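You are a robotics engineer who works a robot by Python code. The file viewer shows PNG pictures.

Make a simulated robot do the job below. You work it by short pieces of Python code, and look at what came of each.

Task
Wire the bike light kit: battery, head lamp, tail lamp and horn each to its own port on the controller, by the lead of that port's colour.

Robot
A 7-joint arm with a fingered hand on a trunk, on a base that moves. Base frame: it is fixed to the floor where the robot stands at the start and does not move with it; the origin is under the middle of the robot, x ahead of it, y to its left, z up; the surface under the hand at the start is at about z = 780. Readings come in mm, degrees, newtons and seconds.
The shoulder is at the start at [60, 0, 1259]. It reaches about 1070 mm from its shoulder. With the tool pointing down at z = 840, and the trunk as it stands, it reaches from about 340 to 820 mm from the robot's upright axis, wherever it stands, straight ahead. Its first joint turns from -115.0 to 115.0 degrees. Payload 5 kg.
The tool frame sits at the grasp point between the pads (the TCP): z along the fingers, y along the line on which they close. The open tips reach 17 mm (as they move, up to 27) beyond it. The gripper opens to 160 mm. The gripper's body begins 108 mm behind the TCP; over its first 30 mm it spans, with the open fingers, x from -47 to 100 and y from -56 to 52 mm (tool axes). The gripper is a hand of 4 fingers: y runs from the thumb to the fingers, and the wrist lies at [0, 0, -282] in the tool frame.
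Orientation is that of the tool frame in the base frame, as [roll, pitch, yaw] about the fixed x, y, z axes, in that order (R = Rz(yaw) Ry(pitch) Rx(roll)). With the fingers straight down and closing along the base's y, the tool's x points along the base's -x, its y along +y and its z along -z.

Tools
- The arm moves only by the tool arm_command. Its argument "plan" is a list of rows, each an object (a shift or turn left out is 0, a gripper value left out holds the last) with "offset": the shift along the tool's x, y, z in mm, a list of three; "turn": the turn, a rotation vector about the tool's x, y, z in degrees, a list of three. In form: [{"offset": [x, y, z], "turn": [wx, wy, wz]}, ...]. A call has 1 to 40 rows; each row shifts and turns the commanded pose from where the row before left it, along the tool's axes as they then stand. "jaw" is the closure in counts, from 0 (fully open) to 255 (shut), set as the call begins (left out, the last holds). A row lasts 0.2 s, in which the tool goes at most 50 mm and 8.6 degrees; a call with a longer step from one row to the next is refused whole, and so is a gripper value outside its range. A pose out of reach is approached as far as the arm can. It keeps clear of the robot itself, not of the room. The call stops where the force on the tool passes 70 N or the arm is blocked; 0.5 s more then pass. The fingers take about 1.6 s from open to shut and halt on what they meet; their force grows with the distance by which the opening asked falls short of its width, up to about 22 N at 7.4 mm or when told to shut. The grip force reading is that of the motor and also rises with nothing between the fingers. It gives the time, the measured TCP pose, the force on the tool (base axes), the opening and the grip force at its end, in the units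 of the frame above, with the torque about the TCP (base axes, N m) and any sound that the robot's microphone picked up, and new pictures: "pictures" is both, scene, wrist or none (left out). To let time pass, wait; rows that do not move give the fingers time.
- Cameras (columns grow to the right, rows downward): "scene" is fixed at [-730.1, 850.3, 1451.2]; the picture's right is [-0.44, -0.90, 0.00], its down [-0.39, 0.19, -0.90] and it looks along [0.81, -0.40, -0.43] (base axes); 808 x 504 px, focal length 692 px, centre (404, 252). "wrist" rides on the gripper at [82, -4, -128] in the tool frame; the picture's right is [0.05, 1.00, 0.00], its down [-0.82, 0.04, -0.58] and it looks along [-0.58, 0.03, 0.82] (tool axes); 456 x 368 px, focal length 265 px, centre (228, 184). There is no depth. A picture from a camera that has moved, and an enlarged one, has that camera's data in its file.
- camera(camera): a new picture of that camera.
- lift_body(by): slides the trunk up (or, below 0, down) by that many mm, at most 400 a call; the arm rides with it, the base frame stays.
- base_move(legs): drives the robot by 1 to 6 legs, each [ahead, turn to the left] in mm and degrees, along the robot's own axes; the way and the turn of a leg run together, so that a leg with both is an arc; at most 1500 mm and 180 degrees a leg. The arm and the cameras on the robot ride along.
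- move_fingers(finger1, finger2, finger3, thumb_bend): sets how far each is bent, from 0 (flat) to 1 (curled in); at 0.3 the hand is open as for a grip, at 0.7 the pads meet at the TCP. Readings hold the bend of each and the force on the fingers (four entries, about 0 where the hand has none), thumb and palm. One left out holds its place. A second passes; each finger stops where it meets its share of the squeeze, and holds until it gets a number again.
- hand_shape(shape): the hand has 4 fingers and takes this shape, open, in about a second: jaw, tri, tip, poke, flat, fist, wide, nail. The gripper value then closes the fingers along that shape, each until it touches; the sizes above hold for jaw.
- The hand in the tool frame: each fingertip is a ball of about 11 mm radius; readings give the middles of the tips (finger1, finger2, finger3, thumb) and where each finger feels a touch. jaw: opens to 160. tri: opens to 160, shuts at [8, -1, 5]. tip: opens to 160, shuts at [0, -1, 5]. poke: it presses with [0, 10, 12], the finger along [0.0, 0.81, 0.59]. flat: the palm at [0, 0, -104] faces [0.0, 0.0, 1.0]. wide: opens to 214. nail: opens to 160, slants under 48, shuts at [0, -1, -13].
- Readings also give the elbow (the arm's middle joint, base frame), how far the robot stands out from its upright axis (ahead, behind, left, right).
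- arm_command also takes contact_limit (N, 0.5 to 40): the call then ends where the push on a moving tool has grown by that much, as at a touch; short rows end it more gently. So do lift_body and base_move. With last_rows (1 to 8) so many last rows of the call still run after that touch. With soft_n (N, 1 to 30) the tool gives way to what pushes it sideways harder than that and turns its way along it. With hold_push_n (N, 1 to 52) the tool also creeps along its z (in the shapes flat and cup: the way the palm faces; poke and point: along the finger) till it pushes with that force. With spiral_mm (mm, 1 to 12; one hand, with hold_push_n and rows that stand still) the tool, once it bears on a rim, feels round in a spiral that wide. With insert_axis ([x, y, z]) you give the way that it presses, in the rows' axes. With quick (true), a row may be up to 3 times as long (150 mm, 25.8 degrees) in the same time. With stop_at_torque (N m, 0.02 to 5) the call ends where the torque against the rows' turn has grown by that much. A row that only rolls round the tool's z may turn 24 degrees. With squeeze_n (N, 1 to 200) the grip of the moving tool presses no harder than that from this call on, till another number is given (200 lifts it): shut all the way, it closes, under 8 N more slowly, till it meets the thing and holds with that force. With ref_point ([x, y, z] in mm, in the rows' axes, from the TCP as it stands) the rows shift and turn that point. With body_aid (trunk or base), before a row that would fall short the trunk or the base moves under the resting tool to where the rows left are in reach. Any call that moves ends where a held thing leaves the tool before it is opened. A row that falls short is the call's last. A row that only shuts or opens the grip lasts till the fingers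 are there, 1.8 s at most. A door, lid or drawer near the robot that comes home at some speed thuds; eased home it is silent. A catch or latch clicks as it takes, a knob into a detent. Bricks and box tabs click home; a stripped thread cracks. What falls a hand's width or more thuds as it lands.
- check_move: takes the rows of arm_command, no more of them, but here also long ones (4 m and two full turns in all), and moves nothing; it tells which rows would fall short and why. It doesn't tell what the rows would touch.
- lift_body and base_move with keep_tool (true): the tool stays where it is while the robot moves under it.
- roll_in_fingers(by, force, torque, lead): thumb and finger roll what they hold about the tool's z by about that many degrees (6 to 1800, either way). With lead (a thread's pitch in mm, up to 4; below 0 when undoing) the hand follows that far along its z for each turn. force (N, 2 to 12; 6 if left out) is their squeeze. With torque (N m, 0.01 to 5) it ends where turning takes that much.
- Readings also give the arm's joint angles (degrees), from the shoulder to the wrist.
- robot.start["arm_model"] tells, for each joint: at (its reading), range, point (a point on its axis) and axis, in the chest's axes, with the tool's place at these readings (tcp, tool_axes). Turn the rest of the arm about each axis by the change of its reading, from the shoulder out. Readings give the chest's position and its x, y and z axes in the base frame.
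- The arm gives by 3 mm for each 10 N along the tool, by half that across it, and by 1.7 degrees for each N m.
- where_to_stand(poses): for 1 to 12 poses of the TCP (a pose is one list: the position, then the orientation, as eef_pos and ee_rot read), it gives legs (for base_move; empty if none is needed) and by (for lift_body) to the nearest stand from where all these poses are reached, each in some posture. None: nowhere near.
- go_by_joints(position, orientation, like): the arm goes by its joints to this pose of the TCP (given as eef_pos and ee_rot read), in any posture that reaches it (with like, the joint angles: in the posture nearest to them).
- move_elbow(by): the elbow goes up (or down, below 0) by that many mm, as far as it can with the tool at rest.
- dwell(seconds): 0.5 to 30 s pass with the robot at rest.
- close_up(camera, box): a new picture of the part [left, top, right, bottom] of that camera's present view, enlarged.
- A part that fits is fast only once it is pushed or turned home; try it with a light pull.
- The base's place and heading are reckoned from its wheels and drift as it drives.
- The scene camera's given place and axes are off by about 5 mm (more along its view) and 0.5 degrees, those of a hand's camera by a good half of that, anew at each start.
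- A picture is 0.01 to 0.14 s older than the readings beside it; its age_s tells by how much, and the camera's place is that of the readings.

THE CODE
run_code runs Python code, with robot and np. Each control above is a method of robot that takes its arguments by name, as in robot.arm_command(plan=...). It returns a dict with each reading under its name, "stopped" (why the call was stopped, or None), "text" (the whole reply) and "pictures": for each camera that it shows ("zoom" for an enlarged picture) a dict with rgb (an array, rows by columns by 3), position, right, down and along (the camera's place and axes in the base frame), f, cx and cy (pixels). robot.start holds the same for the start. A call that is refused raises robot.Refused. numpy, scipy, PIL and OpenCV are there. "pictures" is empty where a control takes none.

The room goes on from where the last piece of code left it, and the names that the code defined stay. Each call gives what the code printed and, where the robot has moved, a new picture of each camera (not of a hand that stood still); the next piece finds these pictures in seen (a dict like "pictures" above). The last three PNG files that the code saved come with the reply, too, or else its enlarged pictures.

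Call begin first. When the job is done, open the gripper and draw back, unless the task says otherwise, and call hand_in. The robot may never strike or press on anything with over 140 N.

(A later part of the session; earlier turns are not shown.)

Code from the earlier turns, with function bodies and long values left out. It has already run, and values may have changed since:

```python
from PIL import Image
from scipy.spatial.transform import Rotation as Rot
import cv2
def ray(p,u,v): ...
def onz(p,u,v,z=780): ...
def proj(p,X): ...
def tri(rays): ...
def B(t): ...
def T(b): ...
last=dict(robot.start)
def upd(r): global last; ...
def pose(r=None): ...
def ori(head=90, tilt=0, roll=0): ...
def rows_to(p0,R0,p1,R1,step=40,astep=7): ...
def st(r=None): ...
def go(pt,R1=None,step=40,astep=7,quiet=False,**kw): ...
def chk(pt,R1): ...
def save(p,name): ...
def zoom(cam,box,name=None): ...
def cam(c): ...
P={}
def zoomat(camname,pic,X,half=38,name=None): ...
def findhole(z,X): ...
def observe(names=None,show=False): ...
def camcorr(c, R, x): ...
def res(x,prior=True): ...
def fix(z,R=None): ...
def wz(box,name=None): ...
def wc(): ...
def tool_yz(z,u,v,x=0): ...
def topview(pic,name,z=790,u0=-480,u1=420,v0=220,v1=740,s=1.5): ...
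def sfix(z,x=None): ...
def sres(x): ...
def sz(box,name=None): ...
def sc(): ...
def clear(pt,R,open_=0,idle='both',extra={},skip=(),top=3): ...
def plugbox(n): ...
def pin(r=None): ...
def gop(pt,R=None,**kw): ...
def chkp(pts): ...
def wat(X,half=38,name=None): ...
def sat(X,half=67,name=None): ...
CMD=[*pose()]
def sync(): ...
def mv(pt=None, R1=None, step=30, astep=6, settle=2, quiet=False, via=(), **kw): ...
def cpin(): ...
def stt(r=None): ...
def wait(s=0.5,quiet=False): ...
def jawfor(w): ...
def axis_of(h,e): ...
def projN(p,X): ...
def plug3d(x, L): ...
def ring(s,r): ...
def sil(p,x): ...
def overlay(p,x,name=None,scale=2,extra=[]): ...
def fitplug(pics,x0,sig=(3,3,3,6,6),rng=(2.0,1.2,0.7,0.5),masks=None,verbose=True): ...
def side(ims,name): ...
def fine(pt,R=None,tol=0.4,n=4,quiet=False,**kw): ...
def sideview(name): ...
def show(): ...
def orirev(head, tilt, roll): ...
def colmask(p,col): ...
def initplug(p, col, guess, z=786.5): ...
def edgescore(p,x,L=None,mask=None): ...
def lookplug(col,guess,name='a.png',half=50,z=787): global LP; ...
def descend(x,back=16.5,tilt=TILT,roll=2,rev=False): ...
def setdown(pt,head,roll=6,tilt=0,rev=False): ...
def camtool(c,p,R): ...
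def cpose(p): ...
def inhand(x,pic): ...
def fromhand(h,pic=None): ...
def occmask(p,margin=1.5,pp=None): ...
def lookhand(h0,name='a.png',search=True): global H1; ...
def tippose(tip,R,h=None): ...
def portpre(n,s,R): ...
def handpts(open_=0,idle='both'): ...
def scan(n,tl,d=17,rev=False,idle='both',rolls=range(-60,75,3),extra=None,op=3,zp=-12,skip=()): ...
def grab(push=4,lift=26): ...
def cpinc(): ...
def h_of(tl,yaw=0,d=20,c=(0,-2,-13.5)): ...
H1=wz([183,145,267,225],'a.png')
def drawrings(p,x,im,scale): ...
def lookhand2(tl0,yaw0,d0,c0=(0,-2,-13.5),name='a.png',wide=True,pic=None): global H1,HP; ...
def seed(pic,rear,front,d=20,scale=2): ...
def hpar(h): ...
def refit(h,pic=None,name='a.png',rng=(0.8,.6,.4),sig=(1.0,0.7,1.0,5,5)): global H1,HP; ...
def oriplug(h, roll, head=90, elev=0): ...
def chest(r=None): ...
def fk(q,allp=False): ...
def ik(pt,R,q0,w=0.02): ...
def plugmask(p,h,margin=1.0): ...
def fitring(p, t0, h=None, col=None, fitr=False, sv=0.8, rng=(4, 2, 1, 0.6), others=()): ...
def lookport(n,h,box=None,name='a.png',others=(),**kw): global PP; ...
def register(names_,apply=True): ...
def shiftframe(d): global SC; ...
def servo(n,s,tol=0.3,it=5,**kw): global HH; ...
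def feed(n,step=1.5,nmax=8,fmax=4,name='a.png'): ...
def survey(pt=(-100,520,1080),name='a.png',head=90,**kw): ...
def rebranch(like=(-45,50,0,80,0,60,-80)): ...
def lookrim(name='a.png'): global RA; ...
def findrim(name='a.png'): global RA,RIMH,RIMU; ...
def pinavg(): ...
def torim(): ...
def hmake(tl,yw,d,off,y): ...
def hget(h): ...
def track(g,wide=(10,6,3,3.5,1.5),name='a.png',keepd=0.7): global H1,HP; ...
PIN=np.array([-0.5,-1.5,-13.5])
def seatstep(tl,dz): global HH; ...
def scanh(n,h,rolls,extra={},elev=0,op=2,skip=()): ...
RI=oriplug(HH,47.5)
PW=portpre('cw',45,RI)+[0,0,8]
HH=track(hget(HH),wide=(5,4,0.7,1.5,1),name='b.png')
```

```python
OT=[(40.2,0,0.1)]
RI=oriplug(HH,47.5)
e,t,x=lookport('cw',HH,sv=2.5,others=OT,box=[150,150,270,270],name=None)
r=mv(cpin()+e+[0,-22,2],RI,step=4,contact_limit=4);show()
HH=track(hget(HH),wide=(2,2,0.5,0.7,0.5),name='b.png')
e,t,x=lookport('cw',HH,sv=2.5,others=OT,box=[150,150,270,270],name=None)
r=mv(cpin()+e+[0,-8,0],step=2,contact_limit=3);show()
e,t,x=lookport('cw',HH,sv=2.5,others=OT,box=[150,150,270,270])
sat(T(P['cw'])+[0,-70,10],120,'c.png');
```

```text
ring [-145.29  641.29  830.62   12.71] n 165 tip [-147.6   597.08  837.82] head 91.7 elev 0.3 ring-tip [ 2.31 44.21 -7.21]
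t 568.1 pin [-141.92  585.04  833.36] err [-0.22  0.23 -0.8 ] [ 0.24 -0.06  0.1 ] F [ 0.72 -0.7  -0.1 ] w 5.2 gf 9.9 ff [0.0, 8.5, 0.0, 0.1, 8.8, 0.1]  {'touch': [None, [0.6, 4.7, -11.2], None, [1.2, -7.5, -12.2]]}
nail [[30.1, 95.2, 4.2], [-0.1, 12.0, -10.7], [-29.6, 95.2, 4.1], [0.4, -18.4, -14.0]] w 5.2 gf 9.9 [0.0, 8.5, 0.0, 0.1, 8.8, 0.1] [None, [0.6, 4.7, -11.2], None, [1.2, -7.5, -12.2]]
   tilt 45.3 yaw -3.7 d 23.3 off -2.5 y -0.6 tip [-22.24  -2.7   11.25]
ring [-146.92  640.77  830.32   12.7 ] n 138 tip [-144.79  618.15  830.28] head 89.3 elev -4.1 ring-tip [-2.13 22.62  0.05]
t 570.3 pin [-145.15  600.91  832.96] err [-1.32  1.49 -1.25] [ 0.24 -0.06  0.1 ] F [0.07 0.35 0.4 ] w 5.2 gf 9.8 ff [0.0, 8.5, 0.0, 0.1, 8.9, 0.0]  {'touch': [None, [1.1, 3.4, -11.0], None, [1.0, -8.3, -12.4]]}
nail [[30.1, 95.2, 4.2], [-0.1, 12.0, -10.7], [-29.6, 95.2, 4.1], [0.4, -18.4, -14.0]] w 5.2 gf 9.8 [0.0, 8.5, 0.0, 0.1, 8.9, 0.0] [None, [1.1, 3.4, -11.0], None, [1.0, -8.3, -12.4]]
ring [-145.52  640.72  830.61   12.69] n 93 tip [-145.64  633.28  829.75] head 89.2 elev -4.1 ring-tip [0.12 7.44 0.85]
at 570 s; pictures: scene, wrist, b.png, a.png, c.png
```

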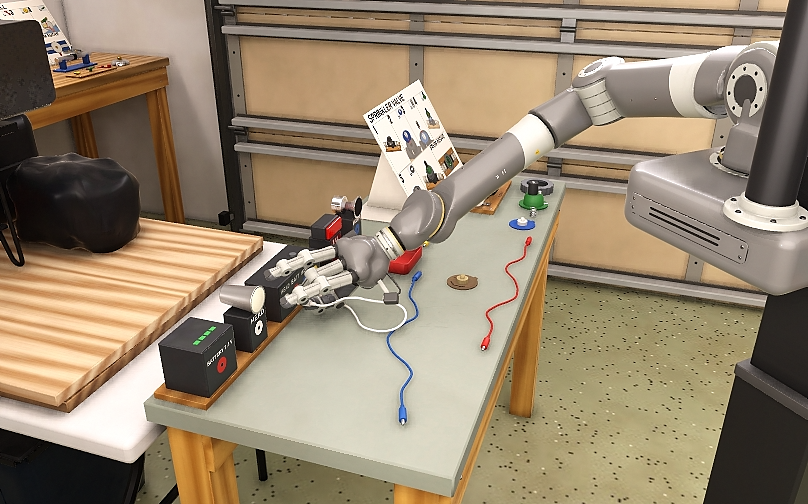

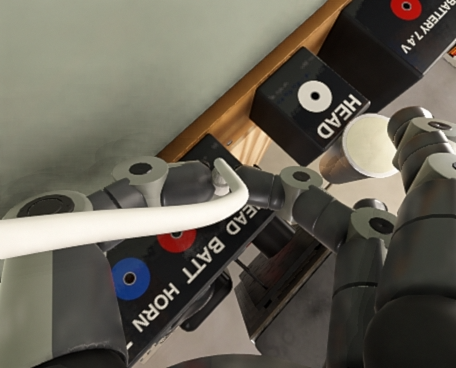

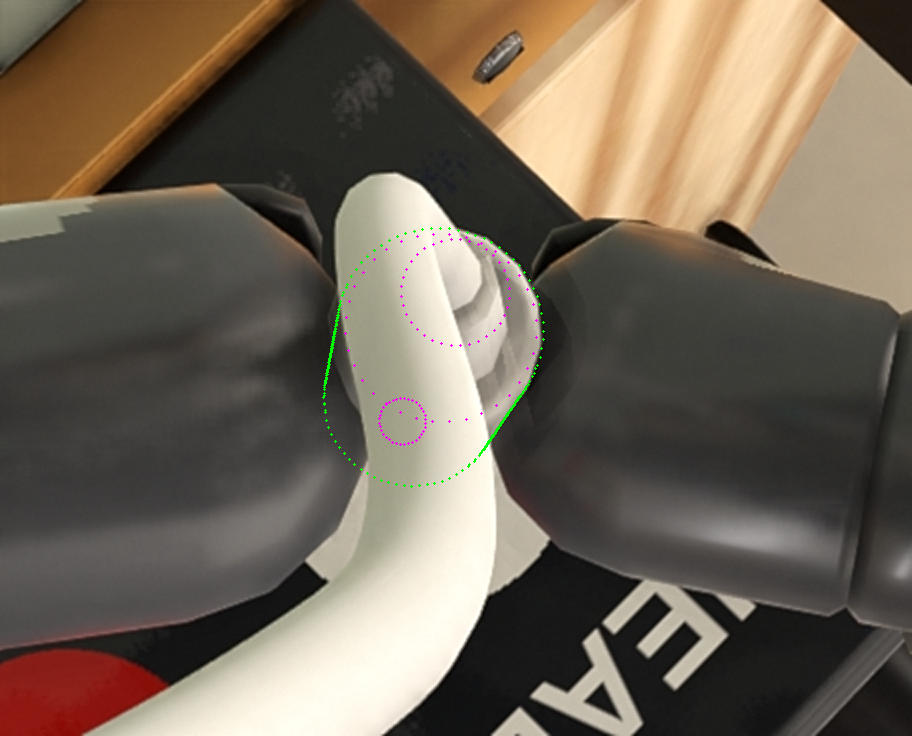

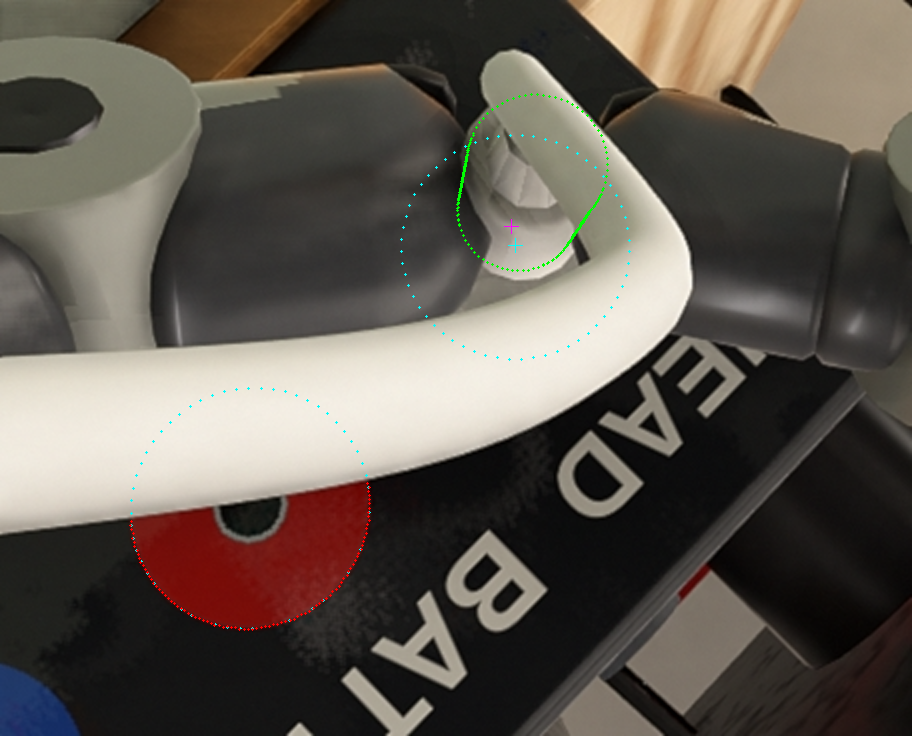

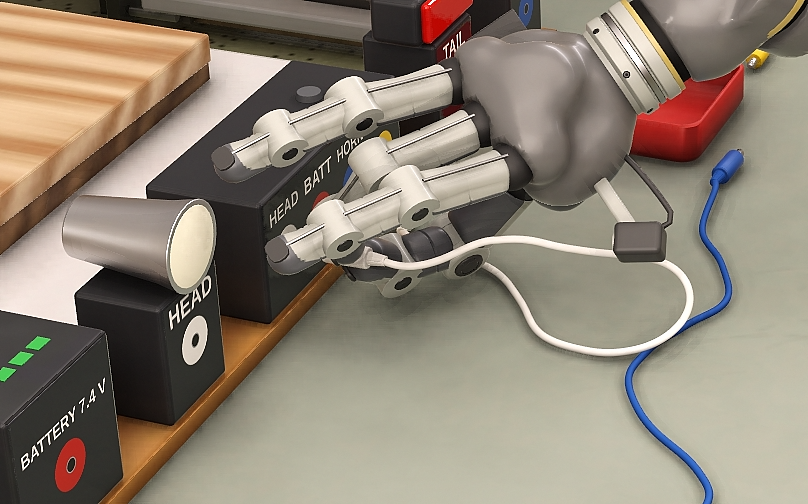

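```python
HH=track([42.5,-0.8,22.5,-2.4,-0.8],wide=(1.5,1.5,0.3,0.5,0.4),name='b.png',keepd=0.4)
save(H1,'c.png')
e,t,x=lookport('cw',HH,sv=2.5,others=[(40.2,0,0.1),(80.3,0,0.2)],box=[100,150,280,295])
```

```text
tilt 42.3 yaw -1.8 d 22.2 off -2.6 y -0.9 tip [-22.69  -1.87   9.38]
ring [-145.63  639.88  830.67   12.69] n 195 tip [-144.98  632.32  831.49] head 88.2 elev -0.6 ring-tip [-0.65  7.56 -0.82]
at 570 s; pictures: b.png, c.png, a.png
```

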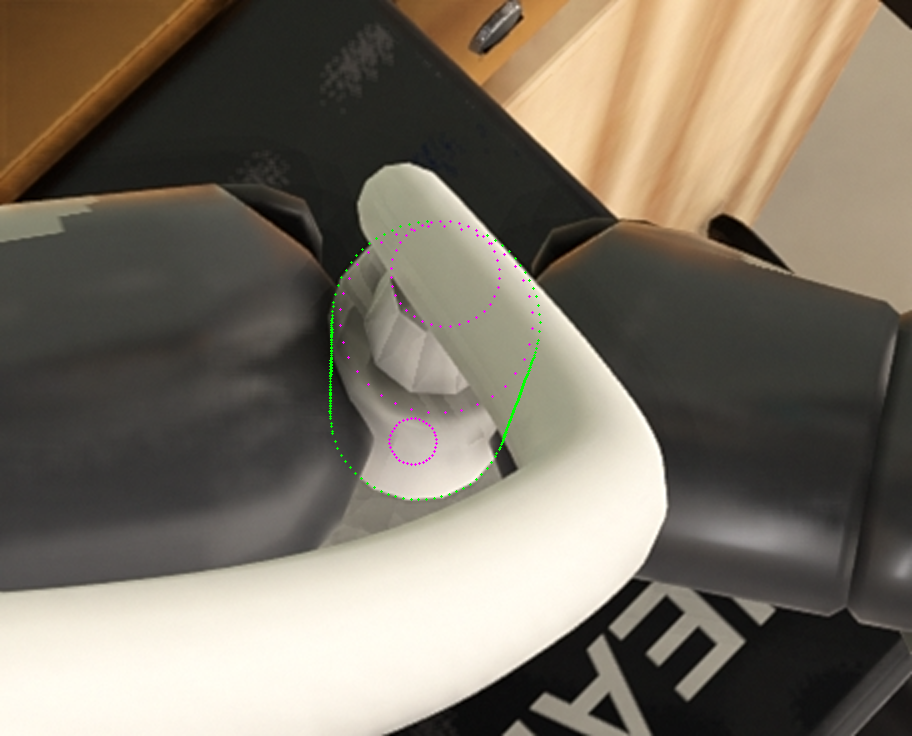

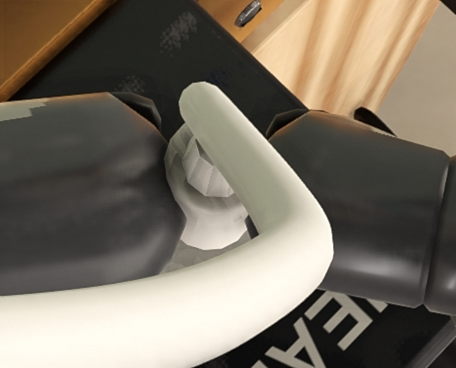

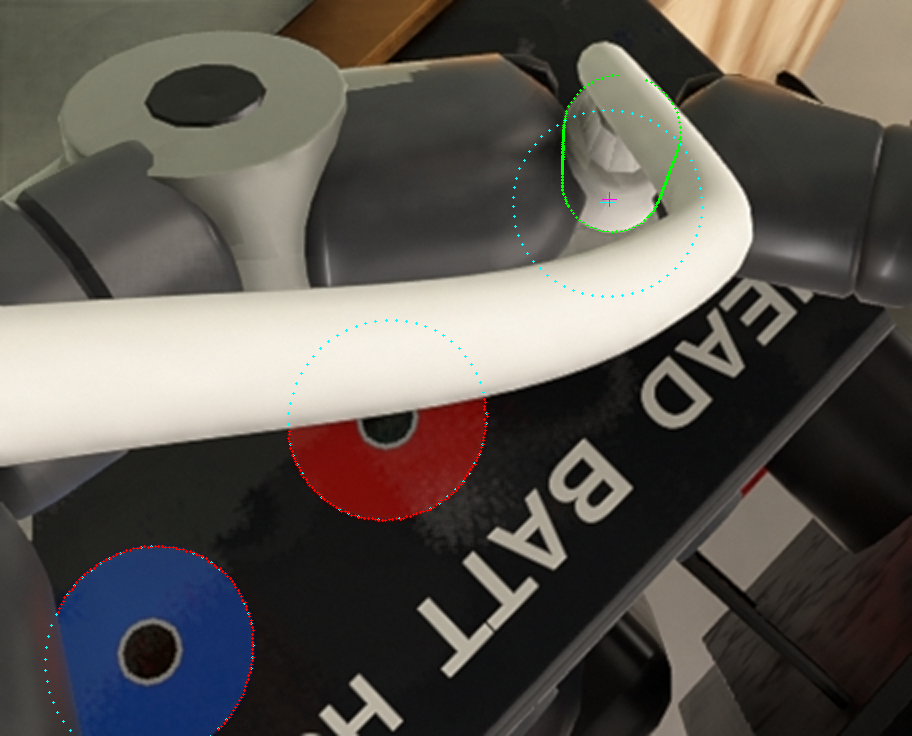

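```python
KW=dict(others=[(40.2,0,0.1),(80.3,0,0.2)],box=[100,150,280,295])
def square(x,elev=0):
    a=axis_of(x[3],x[4]);w=axis_of(90,elev);c=np.cross(a,w)
    dR=Rot.from_rotvec(c).as_matrix();p,R=CMD
    tip=p+R@(HH[0]+9.5*HH[1]);R2=dR@R;p2=tip-R2@(HH[0]+9.5*HH[1])
    return mv(T(p2+R2@PIN),R2,astep=1,contact_limit=3,quiet=True)
square(x)
e=servo('cw',2.5,tol=0.45,**KW);show()
def feed(n,step=1.5,nmax=8,fmax=4,name='a.png',**kw):
    for i in range(nmax):
        r=mv(cpin()+[0,step,0],step=0.75,settle=3,quiet=True)
        F=T(r.get('mean force',r['wrist_force']))
        extra=[l for l in r['text'].split('\n') if 'sound' in l or 'click' in l or 'hear' in l]
        e,t,x=lookport(n,HH,sv=2.5,name=name,**kw)
        print('   F',F,'ff',r['finger forces'],'w',r['grip_width'],r.get('touch'),extra)
        if np.linalg.norm(F)>fmax or r['stopped']:break
feed('cw',fmax=2.5,**KW)
zoom('wrist',[183,140,267,222],'b.png');
```

```text
ring [-145.97  641.37  830.98   12.69] n 202 tip [-146.02  632.91  831.53] head 89.5 elev -0.6 ring-tip [ 0.05  8.46 -0.54]
ring [-145.86  639.93  831.55   12.69] n 238 tip [-145.22  637.61  831.97] head 89.5 elev -0.6 ring-tip [-0.64  2.32 -0.42]
ring [-145.69  640.83  831.24   12.69] n 228 tip [-146.03  638.27  830.51] head 89.6 elev -0.7 ring-tip [0.34 2.56 0.72]
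ring [-146.62  640.26  831.81   12.69] n 227 tip [-146.62  636.84  831.86] head 89.5 elev -0.7 ring-tip [-0.01  3.42 -0.05]
nail [[30.1, 95.2, 4.2], [-0.1, 12.0, -10.7], [-29.6, 95.2, 4.1], [0.4, -18.4, -14.0]] w 5.2 gf 10.4 [0.0, 8.6, 0.1, 0.1, 8.9, 0.0] [None, [1.1, 3.6, -10.7], None, [0.9, -8.1, -12.1]]
ring [-145.14  640.88  831.32   12.7 ] n 274 tip [-144.84  639.99  831.89] head 89.6 elev -0.6 ring-tip [-0.3   0.89 -0.58]
   F [ 0.27 -0.22 -0.24] ff [0.0, 8.5, 0.0, 0.1, 8.9, 0.0] w 5.2 [None, [0.7, 4.2, -10.3], None, [1.5, -8.2, -11.8]] []
ring [-144.36  640.6   830.98   12.69] n 274 tip [-144.68  641.16  831.95] head 89.5 elev -0.6 ring-tip [ 0.32 -0.55 -0.97]
   F [-0.39 -0.41 -0.29] ff [0.0, 8.5, 0.1, 0.1, 8.9, 0.0] w 5.2 [None, [1.2, 4.2, -10.7], None, [0.5, -8.2, -12.4]] []
ring [-144.75  640.15  832.97   12.69] n 259 tip [-144.48  642.81  834.49] head 89.5 elev -0.5 ring-tip [-0.27 -2.65 -1.52]
   F [ 0.1   0.11 -0.7 ] ff [0.1, 8.7, 0.0, 0.1, 8.8, 0.1] w 5.2 [None, [0.2, 4.6, -11.7], None, [1.1, -7.8, -12.0]] []
ring [-144.85  640.81  832.14   12.69] n 262 tip [-145.07  644.59  833.25] head 89.5 elev -0.6 ring-tip [ 0.21 -3.78 -1.11]
   F [ 0.13 -0.24 -0.44] ff [0.1, 8.4, 0.0, 0.0, 8.9, 0.1] w 5.2 [None, [0.7, 4.4, -11.0], None, [1.4, -8.6, -12.3]] []
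ring [-146.06  640.04  831.39   12.69] n 254 tip [-146.72  645.21  832.97] head 89.6 elev -0.6 ring-tip [ 0.66 -5.17 -1.59]
   F [-0.08  0.05 -0.2 ] ff [0.0, 8.7, 0.0, 0.0, 8.9, 0.0] w 5.2 [None, [1.1, 4.7, -10.9], None, [1.2, -7.6, -12.7]] []
ring [-145.76  640.84  830.93   12.69] n 209 tip [-145.79  647.36  832.14] head 89.5 elev -0.6 ring-tip [ 0.03 -6.52 -1.21]
   F [-0.12 -0.9  -0.97] ff [0.0, 8.4, 0.0, 0.0, 9.3, 0.0] w 5.1 [None, [0.9, 4.1, -11.2], None, [1.1, -8.5, -12.5]] []
ring [-145.78  640.05  831.31   12.69] n 198 tip [-145.18  648.08  832.49] head 89.5 elev -0.7 ring-tip [-0.6  -8.03 -1.18]
   F [ 0.79 -2.62 -1.51] ff [0.0, 18.9, 0.0, 0.0, 21.3, 0.0] w 4.6 [None, [0.4, 4.1, -10.2], None, [0.8, -8.5, -9.9]] []
at 583 s; pictures: scene, wrist, a.png, b.png
```

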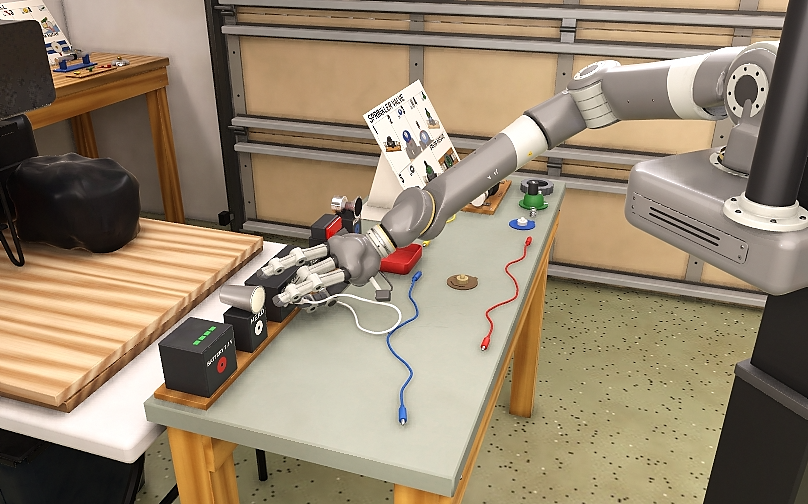

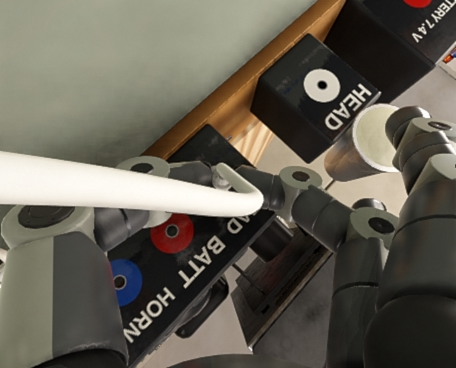

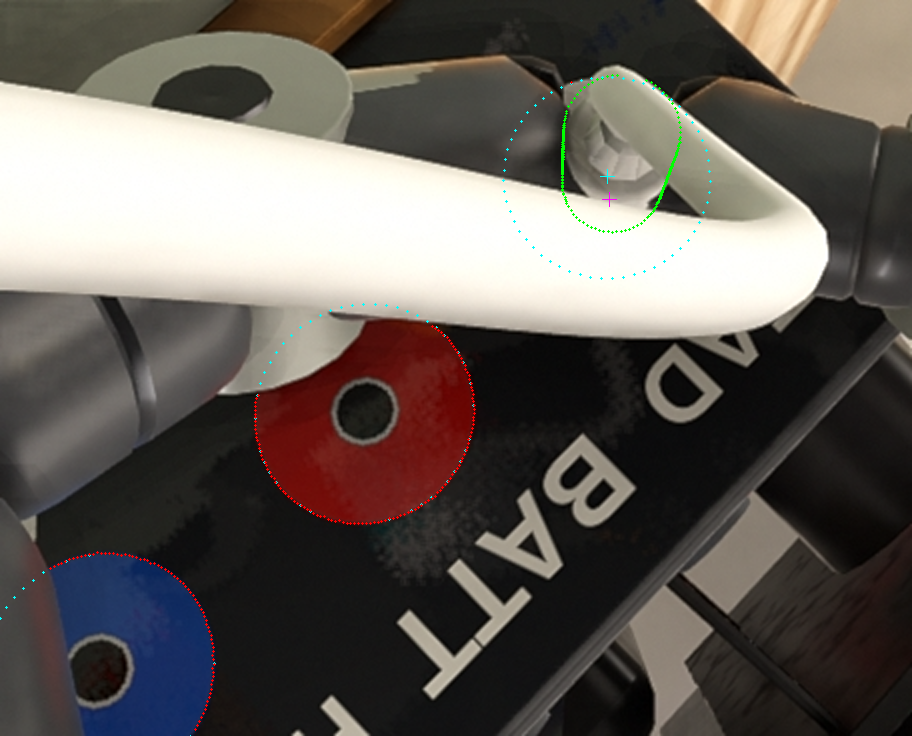

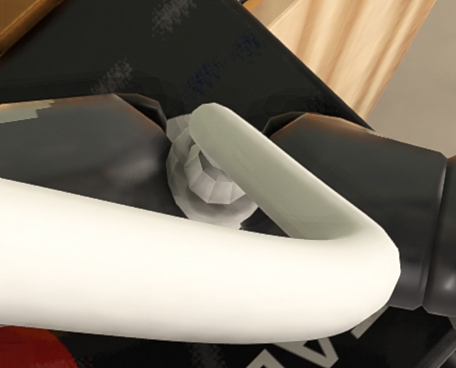

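```python
print(last['text'])
sat(T(P['cw'])+[0,-15,0],45,'a.png')
H1=wz([192,150,252,200]);im=cv2.resize(H1['rgb'],None,fx=2,fy=2,interpolation=cv2.INTER_CUBIC);Image.fromarray(im).save('b.png')
```

```text
t: 583.4
eef_pos: [340.3, 545.6, 827.4]
ee_rot: [123.9, 27.8, -168.9]
wrist_force: [-1.1, -2.9, -1.5]
mean force: [-1.32, -2.4, -1.51]
torque: [-0.01, -0.01, 0.0]
grip_width: 4.6
grip_force: 21.5
shape: nail
bend: [0.27, 0.74, 0.27, 0.59]
finger forces: [0.0, 18.9, 0.0, 0.0, 21.3, 0.0]
fingertips: [[29.8, 94.2, 4.3], [-0.3, 11.0, -12.1], [-30.1, 94.0, 4.7], [-0.5, -16.4, -13.7]]
touch: [-, [0.4, 4.1, -10.2], -, [0.8, -8.5, -9.9]]
joint angles: [10.1, 100.3, 60.2, 88.4, -25.0, -0.3, -108.0]
elbow: [241.7, -32.9, 1167.3]
joints allow a turn about the tool's z of: [360.0, -200.0]
trunk travel left (down, up): [-864.0, 126.0]
robot x, y, heading: [-197.7, 2.2, 0.1]
stands out: [589.0, 302.0, 612.0, 345.0]
chest position: [-197.0, 1.3, 1255.4]
chest axes: [[1.0, 0.002, -0.0001], [-0.002, 1.0, 0.0], [0.0001, 0.0, 1.0]]
at 583 s; pictures: a.png, b.png
```

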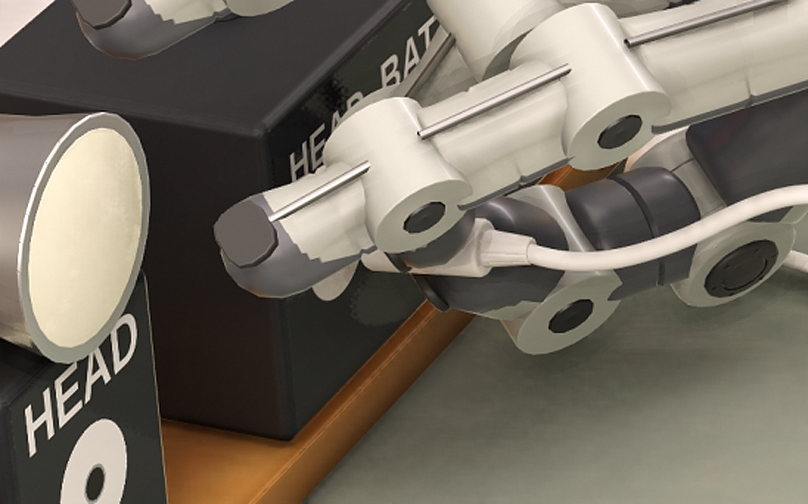

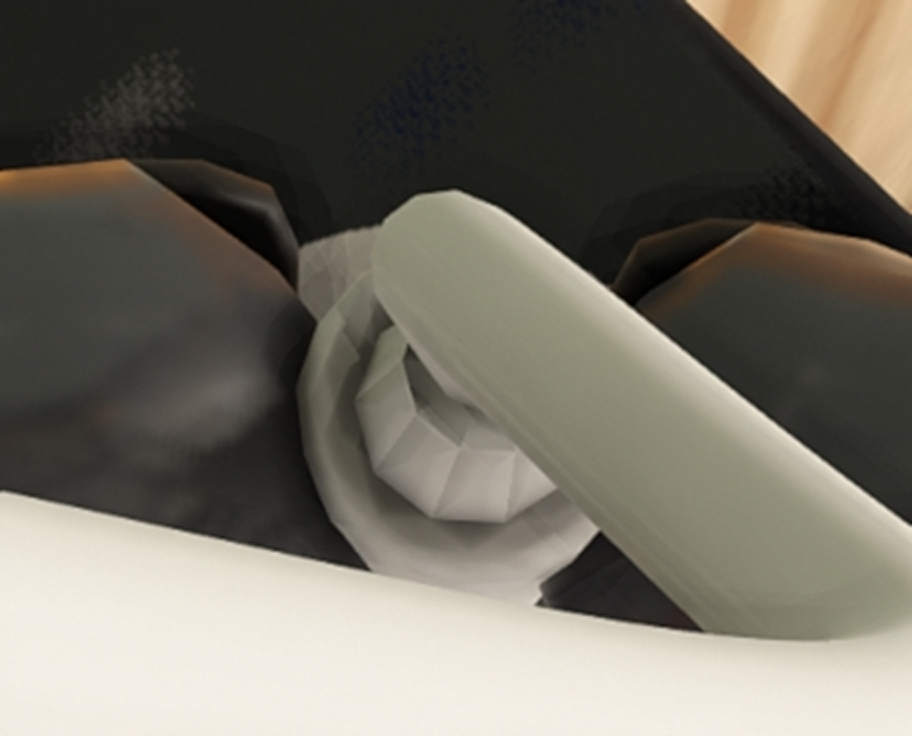

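```python
mv(cpin()+[-0.2,0,-0.9],step=0.5,quiet=True)
def feed(n,step=1.0,nmax=8,fmax=4,name='a.png',**kw):
    for i in range(nmax):
        r=mv(cpin()+[0,step,0],step=0.5,settle=3,quiet=True)
        F=T(r.get('mean force',r['wrist_force']))
        extra=[l for l in r['text'].split('\n') if l.split(':')[0] not in KNOWN]
        e,t,x=lookport(n,HH,sv=2.5,name=name,**kw)
        print('   F',F,'ff',r['finger forces'],'w',r['grip_width'],r.get('touch'),extra)
        if np.linalg.norm(F)>fmax or r['stopped'] or extra:break
KNOWN=set(l.split(':')[0] for l in last['text'].split('\n'))|{'mean force','touch'}
feed('cw',fmax=12,nmax=7,**KW)
sat(T(P['cw'])+[0,-15,0],45,'b.png');
```

```text
ring [-145.88  640.23  830.77   12.69] n 204 tip [-145.65  648.53  831.29] head 89.5 elev -0.7 ring-tip [-0.23 -8.31 -0.52]
   F [ 0.83 -3.37 -0.29] ff [0.1, 20.1, 0.0, 0.0, 21.4, 0.0] w 4.5 [None, [-0.3, 4.1, -9.8], None, [0.1, -7.4, -11.0]] []
ring [-145.9   640.23  830.79   12.69] n 204 tip [-145.7   649.03  831.32] head 89.5 elev -0.7 ring-tip [-0.2  -8.8  -0.53]
   F [ 1.53 -4.67 -0.23] ff [0.0, 20.1, 0.1, 0.0, 21.8, 0.0] w 4.5 [None, [0.2, 3.7, -10.0], None, [0.1, -7.9, -10.2]] []
ring [-146.75  640.22  830.6    12.69] n 200 tip [-146.57  649.6   831.18] head 89.5 elev -0.6 ring-tip [-0.18 -9.38 -0.59]
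   F [ 2.   -4.68  0.05] ff [0.0, 20.2, 0.0, 0.0, 22.0, 0.1] w 4.5 [None, [-0.4, 4.2, -9.8], None, [-0.9, -7.9, -9.5]] []
ring [-145.63  640.14  831.81   12.69] n 202 tip [-145.72  649.9   832.28] head 89.6 elev -0.3 ring-tip [ 0.09 -9.76 -0.47]
   F [ 2.6  -5.32 -0.69] ff [0.1, 19.6, 0.1, 0.0, 22.7, 0.0] w 4.5 [None, [-0.1, 3.6, -9.3], None, [-2.2, -8.2, -10.4]] []
ring [-146.03  640.46  831.69   12.69] n 199 tip [-146.08  650.74  832.34] head 89.6 elev -0.5 ring-tip [  0.05 -10.28  -0.65]
   F [ 3.02 -7.66 -2.68] ff [0.1, 19.4, 0.0, 0.0, 23.9, 0.1] w 4.6 [None, [0.2, 3.7, -10.8], None, [-1.4, -8.1, -9.3]] []
ring [-145.94  640.43  831.75   12.69] n 200 tip [-146.01  650.96  832.29] head 89.6 elev -0.5 ring-tip [  0.07 -10.52  -0.54]
   F [ 3.12 -7.52 -2.47] ff [0.0, 19.5, 0.0, 0.0, 23.8, 0.0] w 4.6 [None, [0.3, 3.3, -10.3], None, [-0.7, -7.6, -9.0]] []
ring [-146.72  641.22  831.02   12.69] n 201 tip [-146.77  652.34  831.42] head 89.7 elev -0.6 ring-tip [  0.05 -11.12  -0.4 ]
   F [ 2.56 -8.32 -2.03] ff [0.1, 19.8, 0.1, 0.0, 23.2, 0.1] w 4.7 [None, [0.1, 4.0, -10.1], None, [-0.4, -7.8, -8.0]] []
at 593 s; pictures: scene, wrist, a.png, b.png
```

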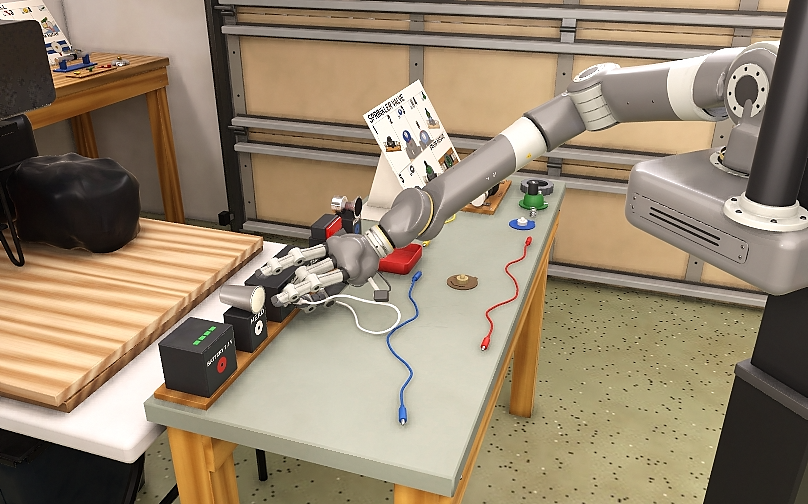

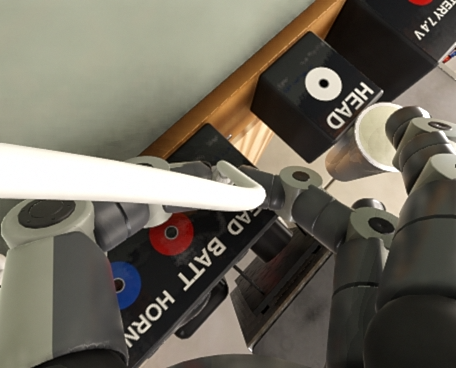

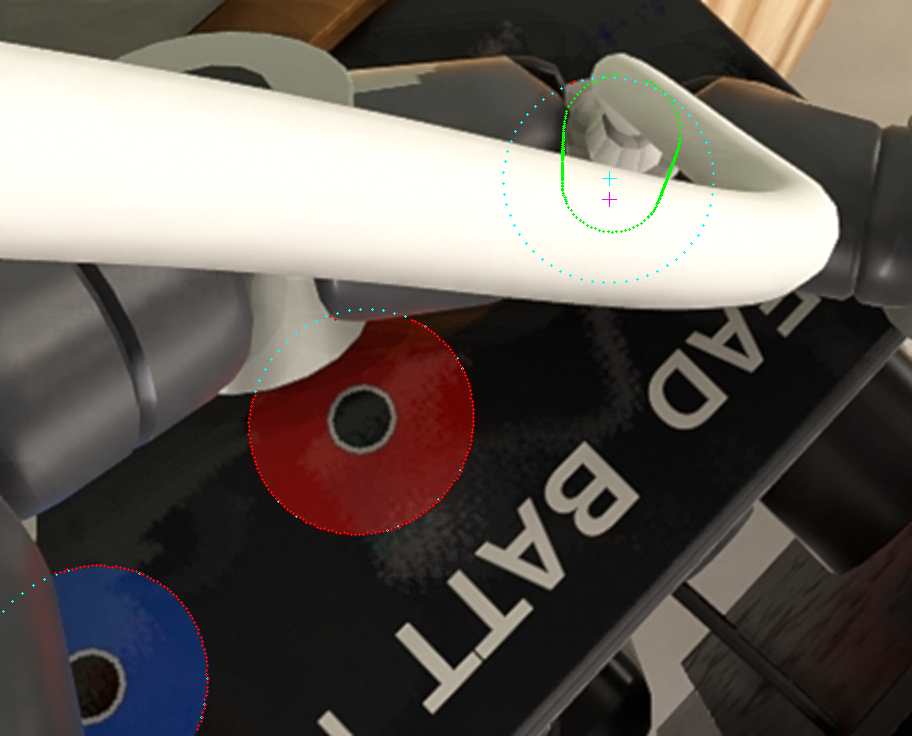

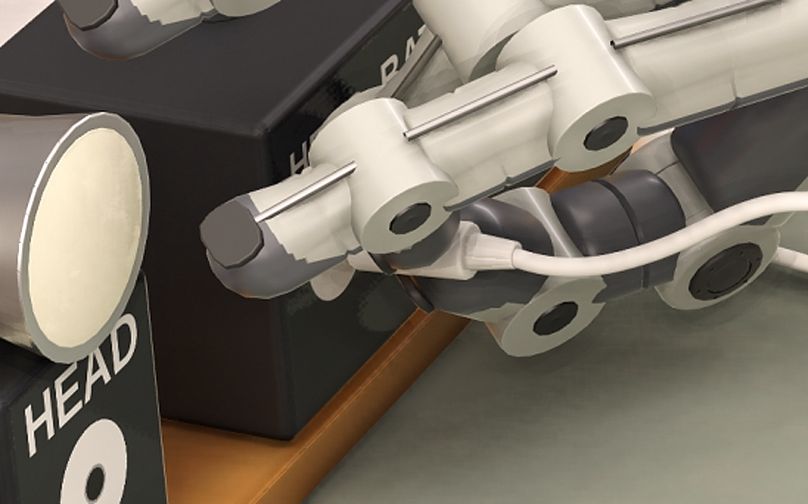

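```python
def seatview(n,name='a.png',depths=(0,),half=34):
    z=sat(T(P[n])+[0,-15,0],half);ims=[]
    im=z['rgb'].copy()
    for dd,col in zip(depths,[(0,255,0),(255,0,255),(0,255,255)]):
        x=np.array([*(T(P[n])+[0,-dd,0]),90,0.])
        for s_,r_ in[(0,6),(-26,6),(-36.5,2.9)]:
            for a in projN(z,plug3d(x,ring(s_,r_)[::2])):cv2.circle(im,(int(a[0]),int(a[1])),1,col,-1)
    for a in projN(z,plug3d(np.array([*T(P[n]),90,0.]),ring(0,12.69)[::2])):cv2.circle(im,(int(a[0]),int(a[1])),1,(255,255,0),-1)
    Image.fromarray(im).save(name);return z
zs=seatview('cw');save(zs,'b.png')
```

```text
at 593 s; pictures: a.png, b.png
```

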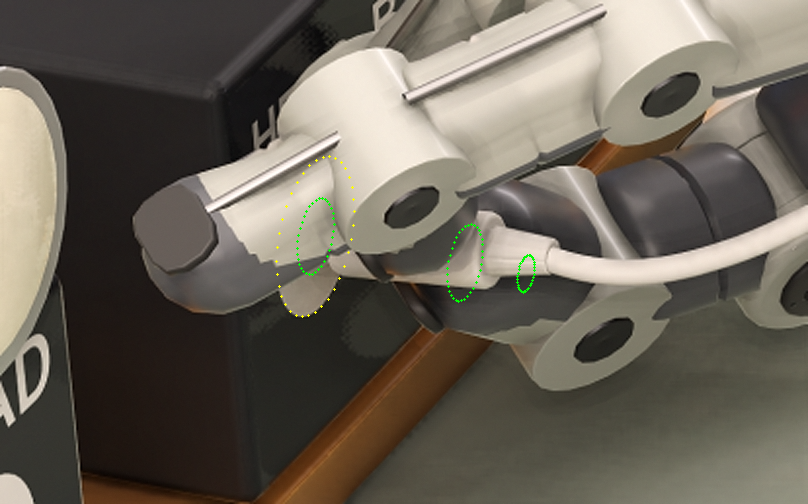

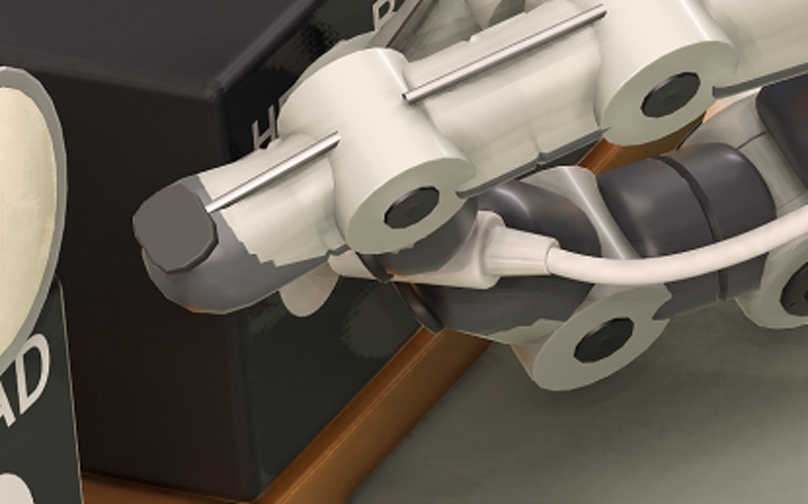

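```python
import inspect
r=wait(1.0)
print(r['text'])
z=seatview('cw',name='a.png',depths=(0,4))
wc()
print(KW)
e,t,x=lookport('cw',HH,sv=2.5,name='b.png',**KW)
```

```text
t 594.4 pin [-144.13  618.81  831.74] err [-0.79 -3.99 -1.05] [-0.33  0.02 -0.23] F [ 1.59 -8.68 -1.7 ] w 4.7 gf 22.0 ff [0.0, 20.0, 0.0, 0.0, 23.1, 0.1]  {'touch': [None, [-0.4, 4.3, -9.7], None, [-0.7, -7.6, -10.3]]}
t: 594.4
eef_pos: [341.9, 547.9, 826.0]
ee_rot: [123.6, 27.7, -168.8]
wrist_force: [-5.1, -7.2, -1.7]
mean force: [-4.41, -6.84, -2.6]
torque: [0.02, -0.02, -0.09]
grip_width: 4.7
grip_force: 22.0
shape: nail
bend: [0.27, 0.74, 0.27, 0.59]
finger forces: [0.0, 20.0, 0.0, 0.0, 23.1, 0.1]
fingertips: [[29.8, 94.2, 4.3], [-0.3, 11.0, -12.1], [-30.1, 94.0, 4.7], [-0.5, -16.4, -13.7]]
touch: [-, [-0.4, 4.3, -9.7], -, [-0.7, -7.6, -10.3]]
joint angles: [9.9, 101.0, 60.7, 87.4, -25.6, 0.5, -108.3]
elbow: [238.1, -26.3, 1162.1]
trunk travel left (down, up): [-864.0, 126.0]
robot x, y, heading: [-197.7, 2.2, 0.1]
stands out: [591.0, 302.0, 614.0, 345.0]
chest position: [-197.2, 1.0, 1255.5]
chest axes: [[1.0, 0.0021, 0.0001], [-0.0021, 1.0, 0.0002], [-0.0001, -0.0002, 1.0]]
{'others': [(40.2, 0, 0.1), (80.3, 0, 0.2)], 'box': [100, 150, 280, 295]}
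ring [-146.73  641.24  831.03   12.69] n 201 tip [-146.77  652.34  831.43] head 89.7 elev -0.6 ring-tip [  0.05 -11.1   -0.4 ]
at 594 s; pictures: scene, wrist, a.png, b.png
```

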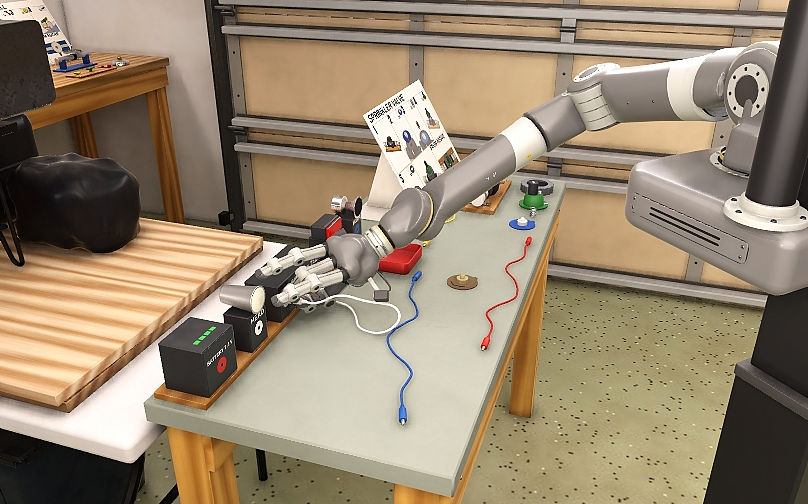

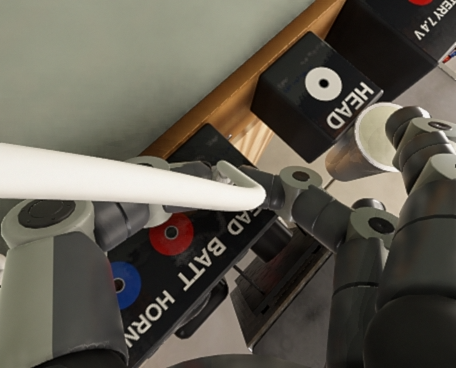

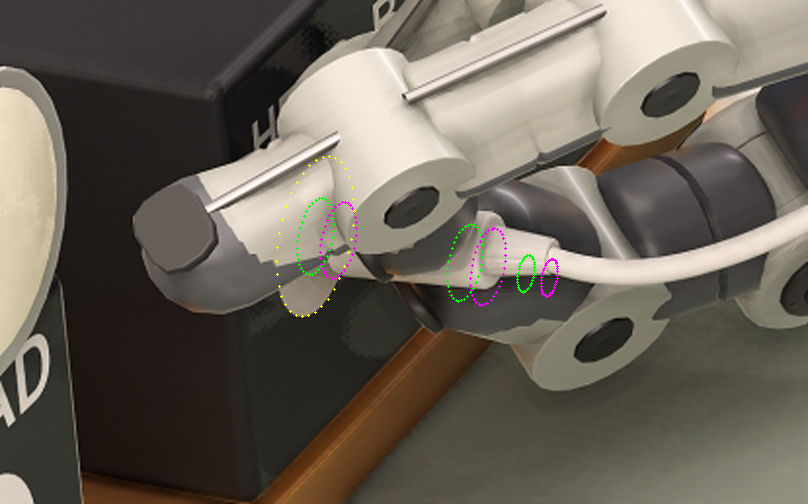

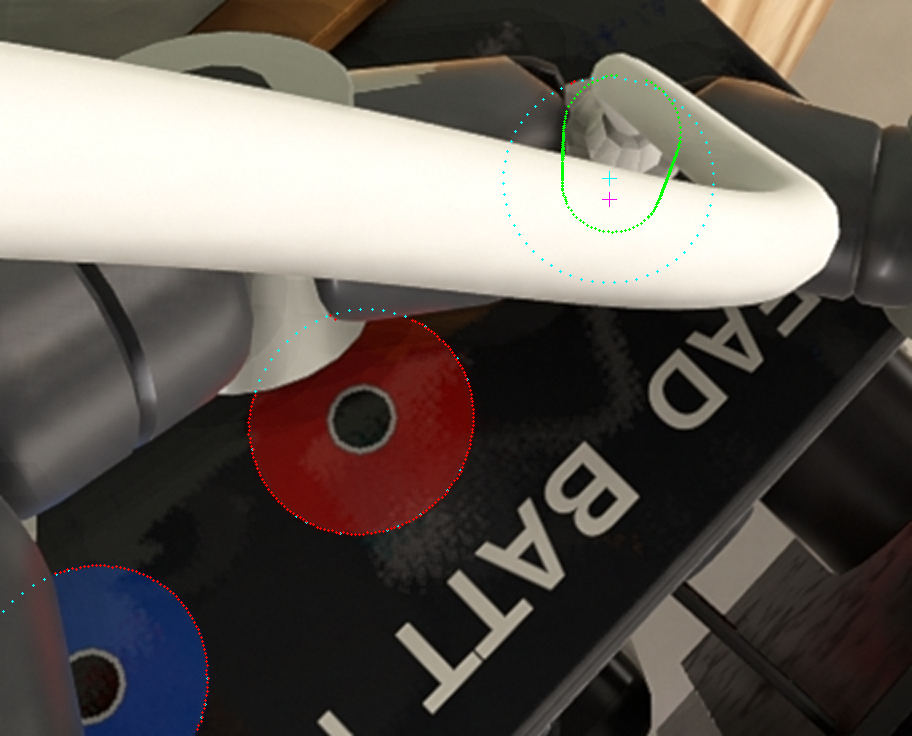

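```python
r=mv(cpin()+[0.4,0,-0.8],step=0.5,settle=4)
print(T(r['mean force']))
feed('cw',step=1.0,nmax=3,fmax=14,name='b.png',**KW)
z=seatview('cw',name='a.png',depths=(0,4))
```

```text
t 595.7 pin [-144.22  618.85  831.52] err [-1.26 -3.92 -0.45] [-0.2   0.04 -0.38] F [ 2.68 -5.84 -1.2 ] w 4.4 gf 22.0 ff [0.0, 20.0, 0.1, 0.0, 22.3, 0.1]  {'touch': [None, [-0.3, 3.7, -9.9], None, [-0.7, -8.4, -10.1]]}
[ 2.43 -6.12 -0.8 ]
ring [-145.62  639.91  831.69   12.69] n 199 tip [-145.72  651.32  831.78] head 89.7 elev -0.4 ring-tip [  0.1  -11.41  -0.08]
   F [ 1.39 -8.71  0.78] ff [0.0, 21.2, 0.1, 0.0, 21.8, 0.1] w 4.6 [None, [0.5, 4.7, -10.4], None, [-0.9, -7.9, -10.6]] []
ring [-145.62  639.97  831.66   12.68] n 201 tip [-145.79  651.76  831.58] head 89.6 elev -0.4 ring-tip [  0.17 -11.78   0.08]
   F [  1.79 -10.28   1.38] ff [0.0, 21.9, 0.0, 0.0, 22.5, 0.0] w 4.7 [None, [-1.6, 3.9, -8.2], None, [-1.1, -8.3, -9.6]] []
ring [-145.67  639.62  830.69   12.68] n 196 tip [-145.83  653.45  830.55] head 89.6 elev -0.5 ring-tip [  0.16 -13.83   0.13]
   F [ 0.97 -8.45 -0.47] ff [0.0, 21.2, 0.1, 0.1, 22.6, 0.1] w 4.6 [None, [0.0, 4.4, -10.3], None, [-1.6, -8.1, -10.5]] []
at 599 s; pictures: scene, wrist, b.png, a.png
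```

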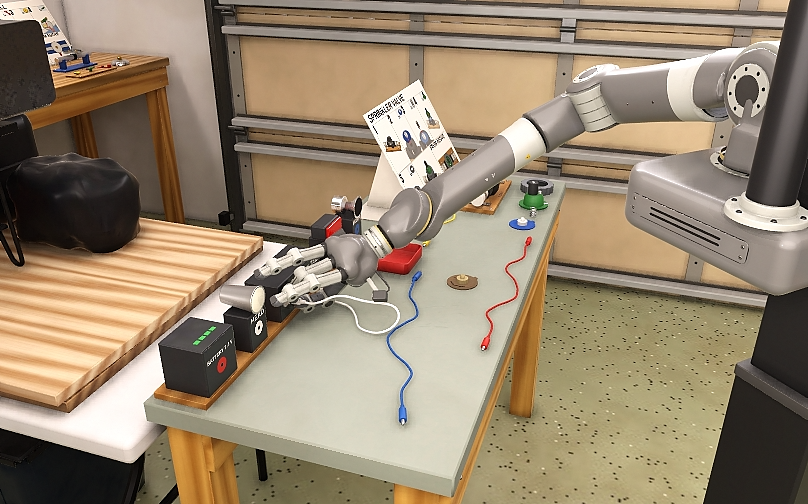

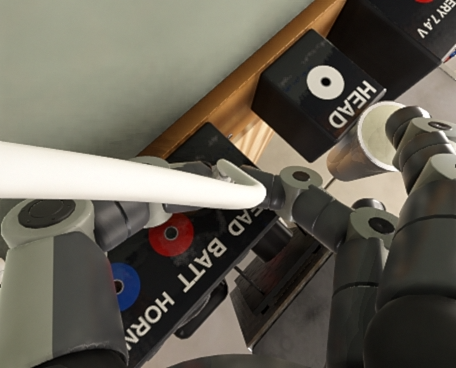

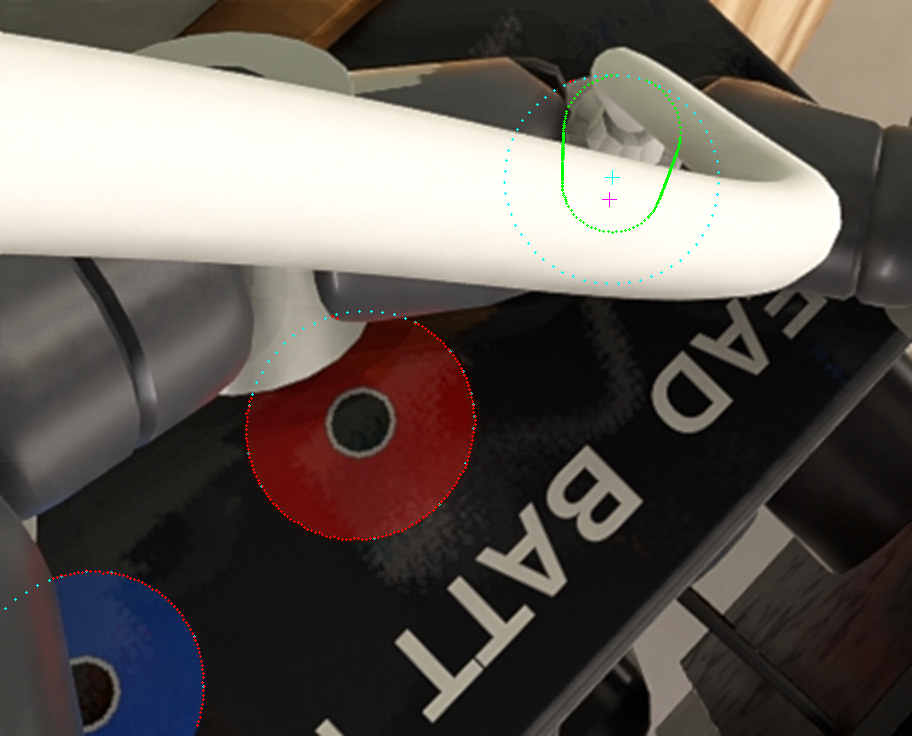

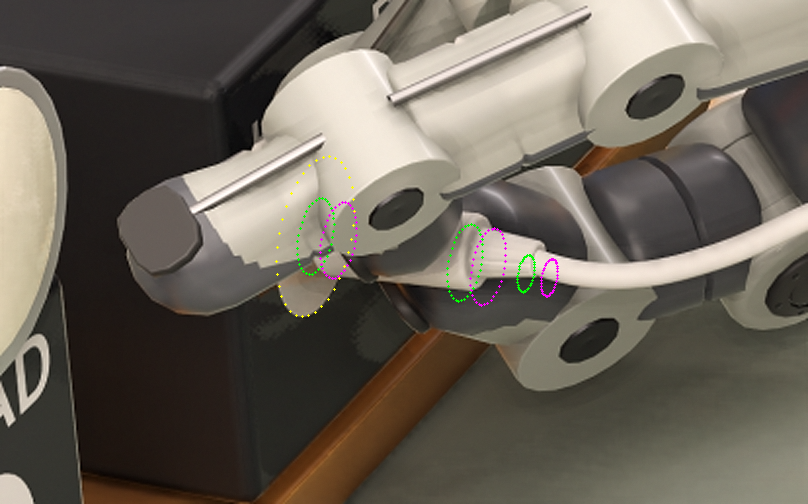

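```python
feed('cw',step=1.0,nmax=4,fmax=14,name='b.png',**KW)
z=seatview('cw',name='a.png',depths=(0,4))
```

```text
ring [-145.96  640.1   831.3    12.68] n 195 tip [-146.12  655.27  831.2 ] head 89.6 elev -0.4 ring-tip [  0.16 -15.17   0.11]
   F [ 0.3  -9.19 -0.59] ff [0.0, 21.4, 0.0, 0.0, 22.3, 0.1] w 4.6 [None, [0.4, 4.0, -9.5], None, [-0.7, -7.7, -10.3]] ['heard: snap']
at 601 s; pictures: scene, wrist, b.png, a.png
```

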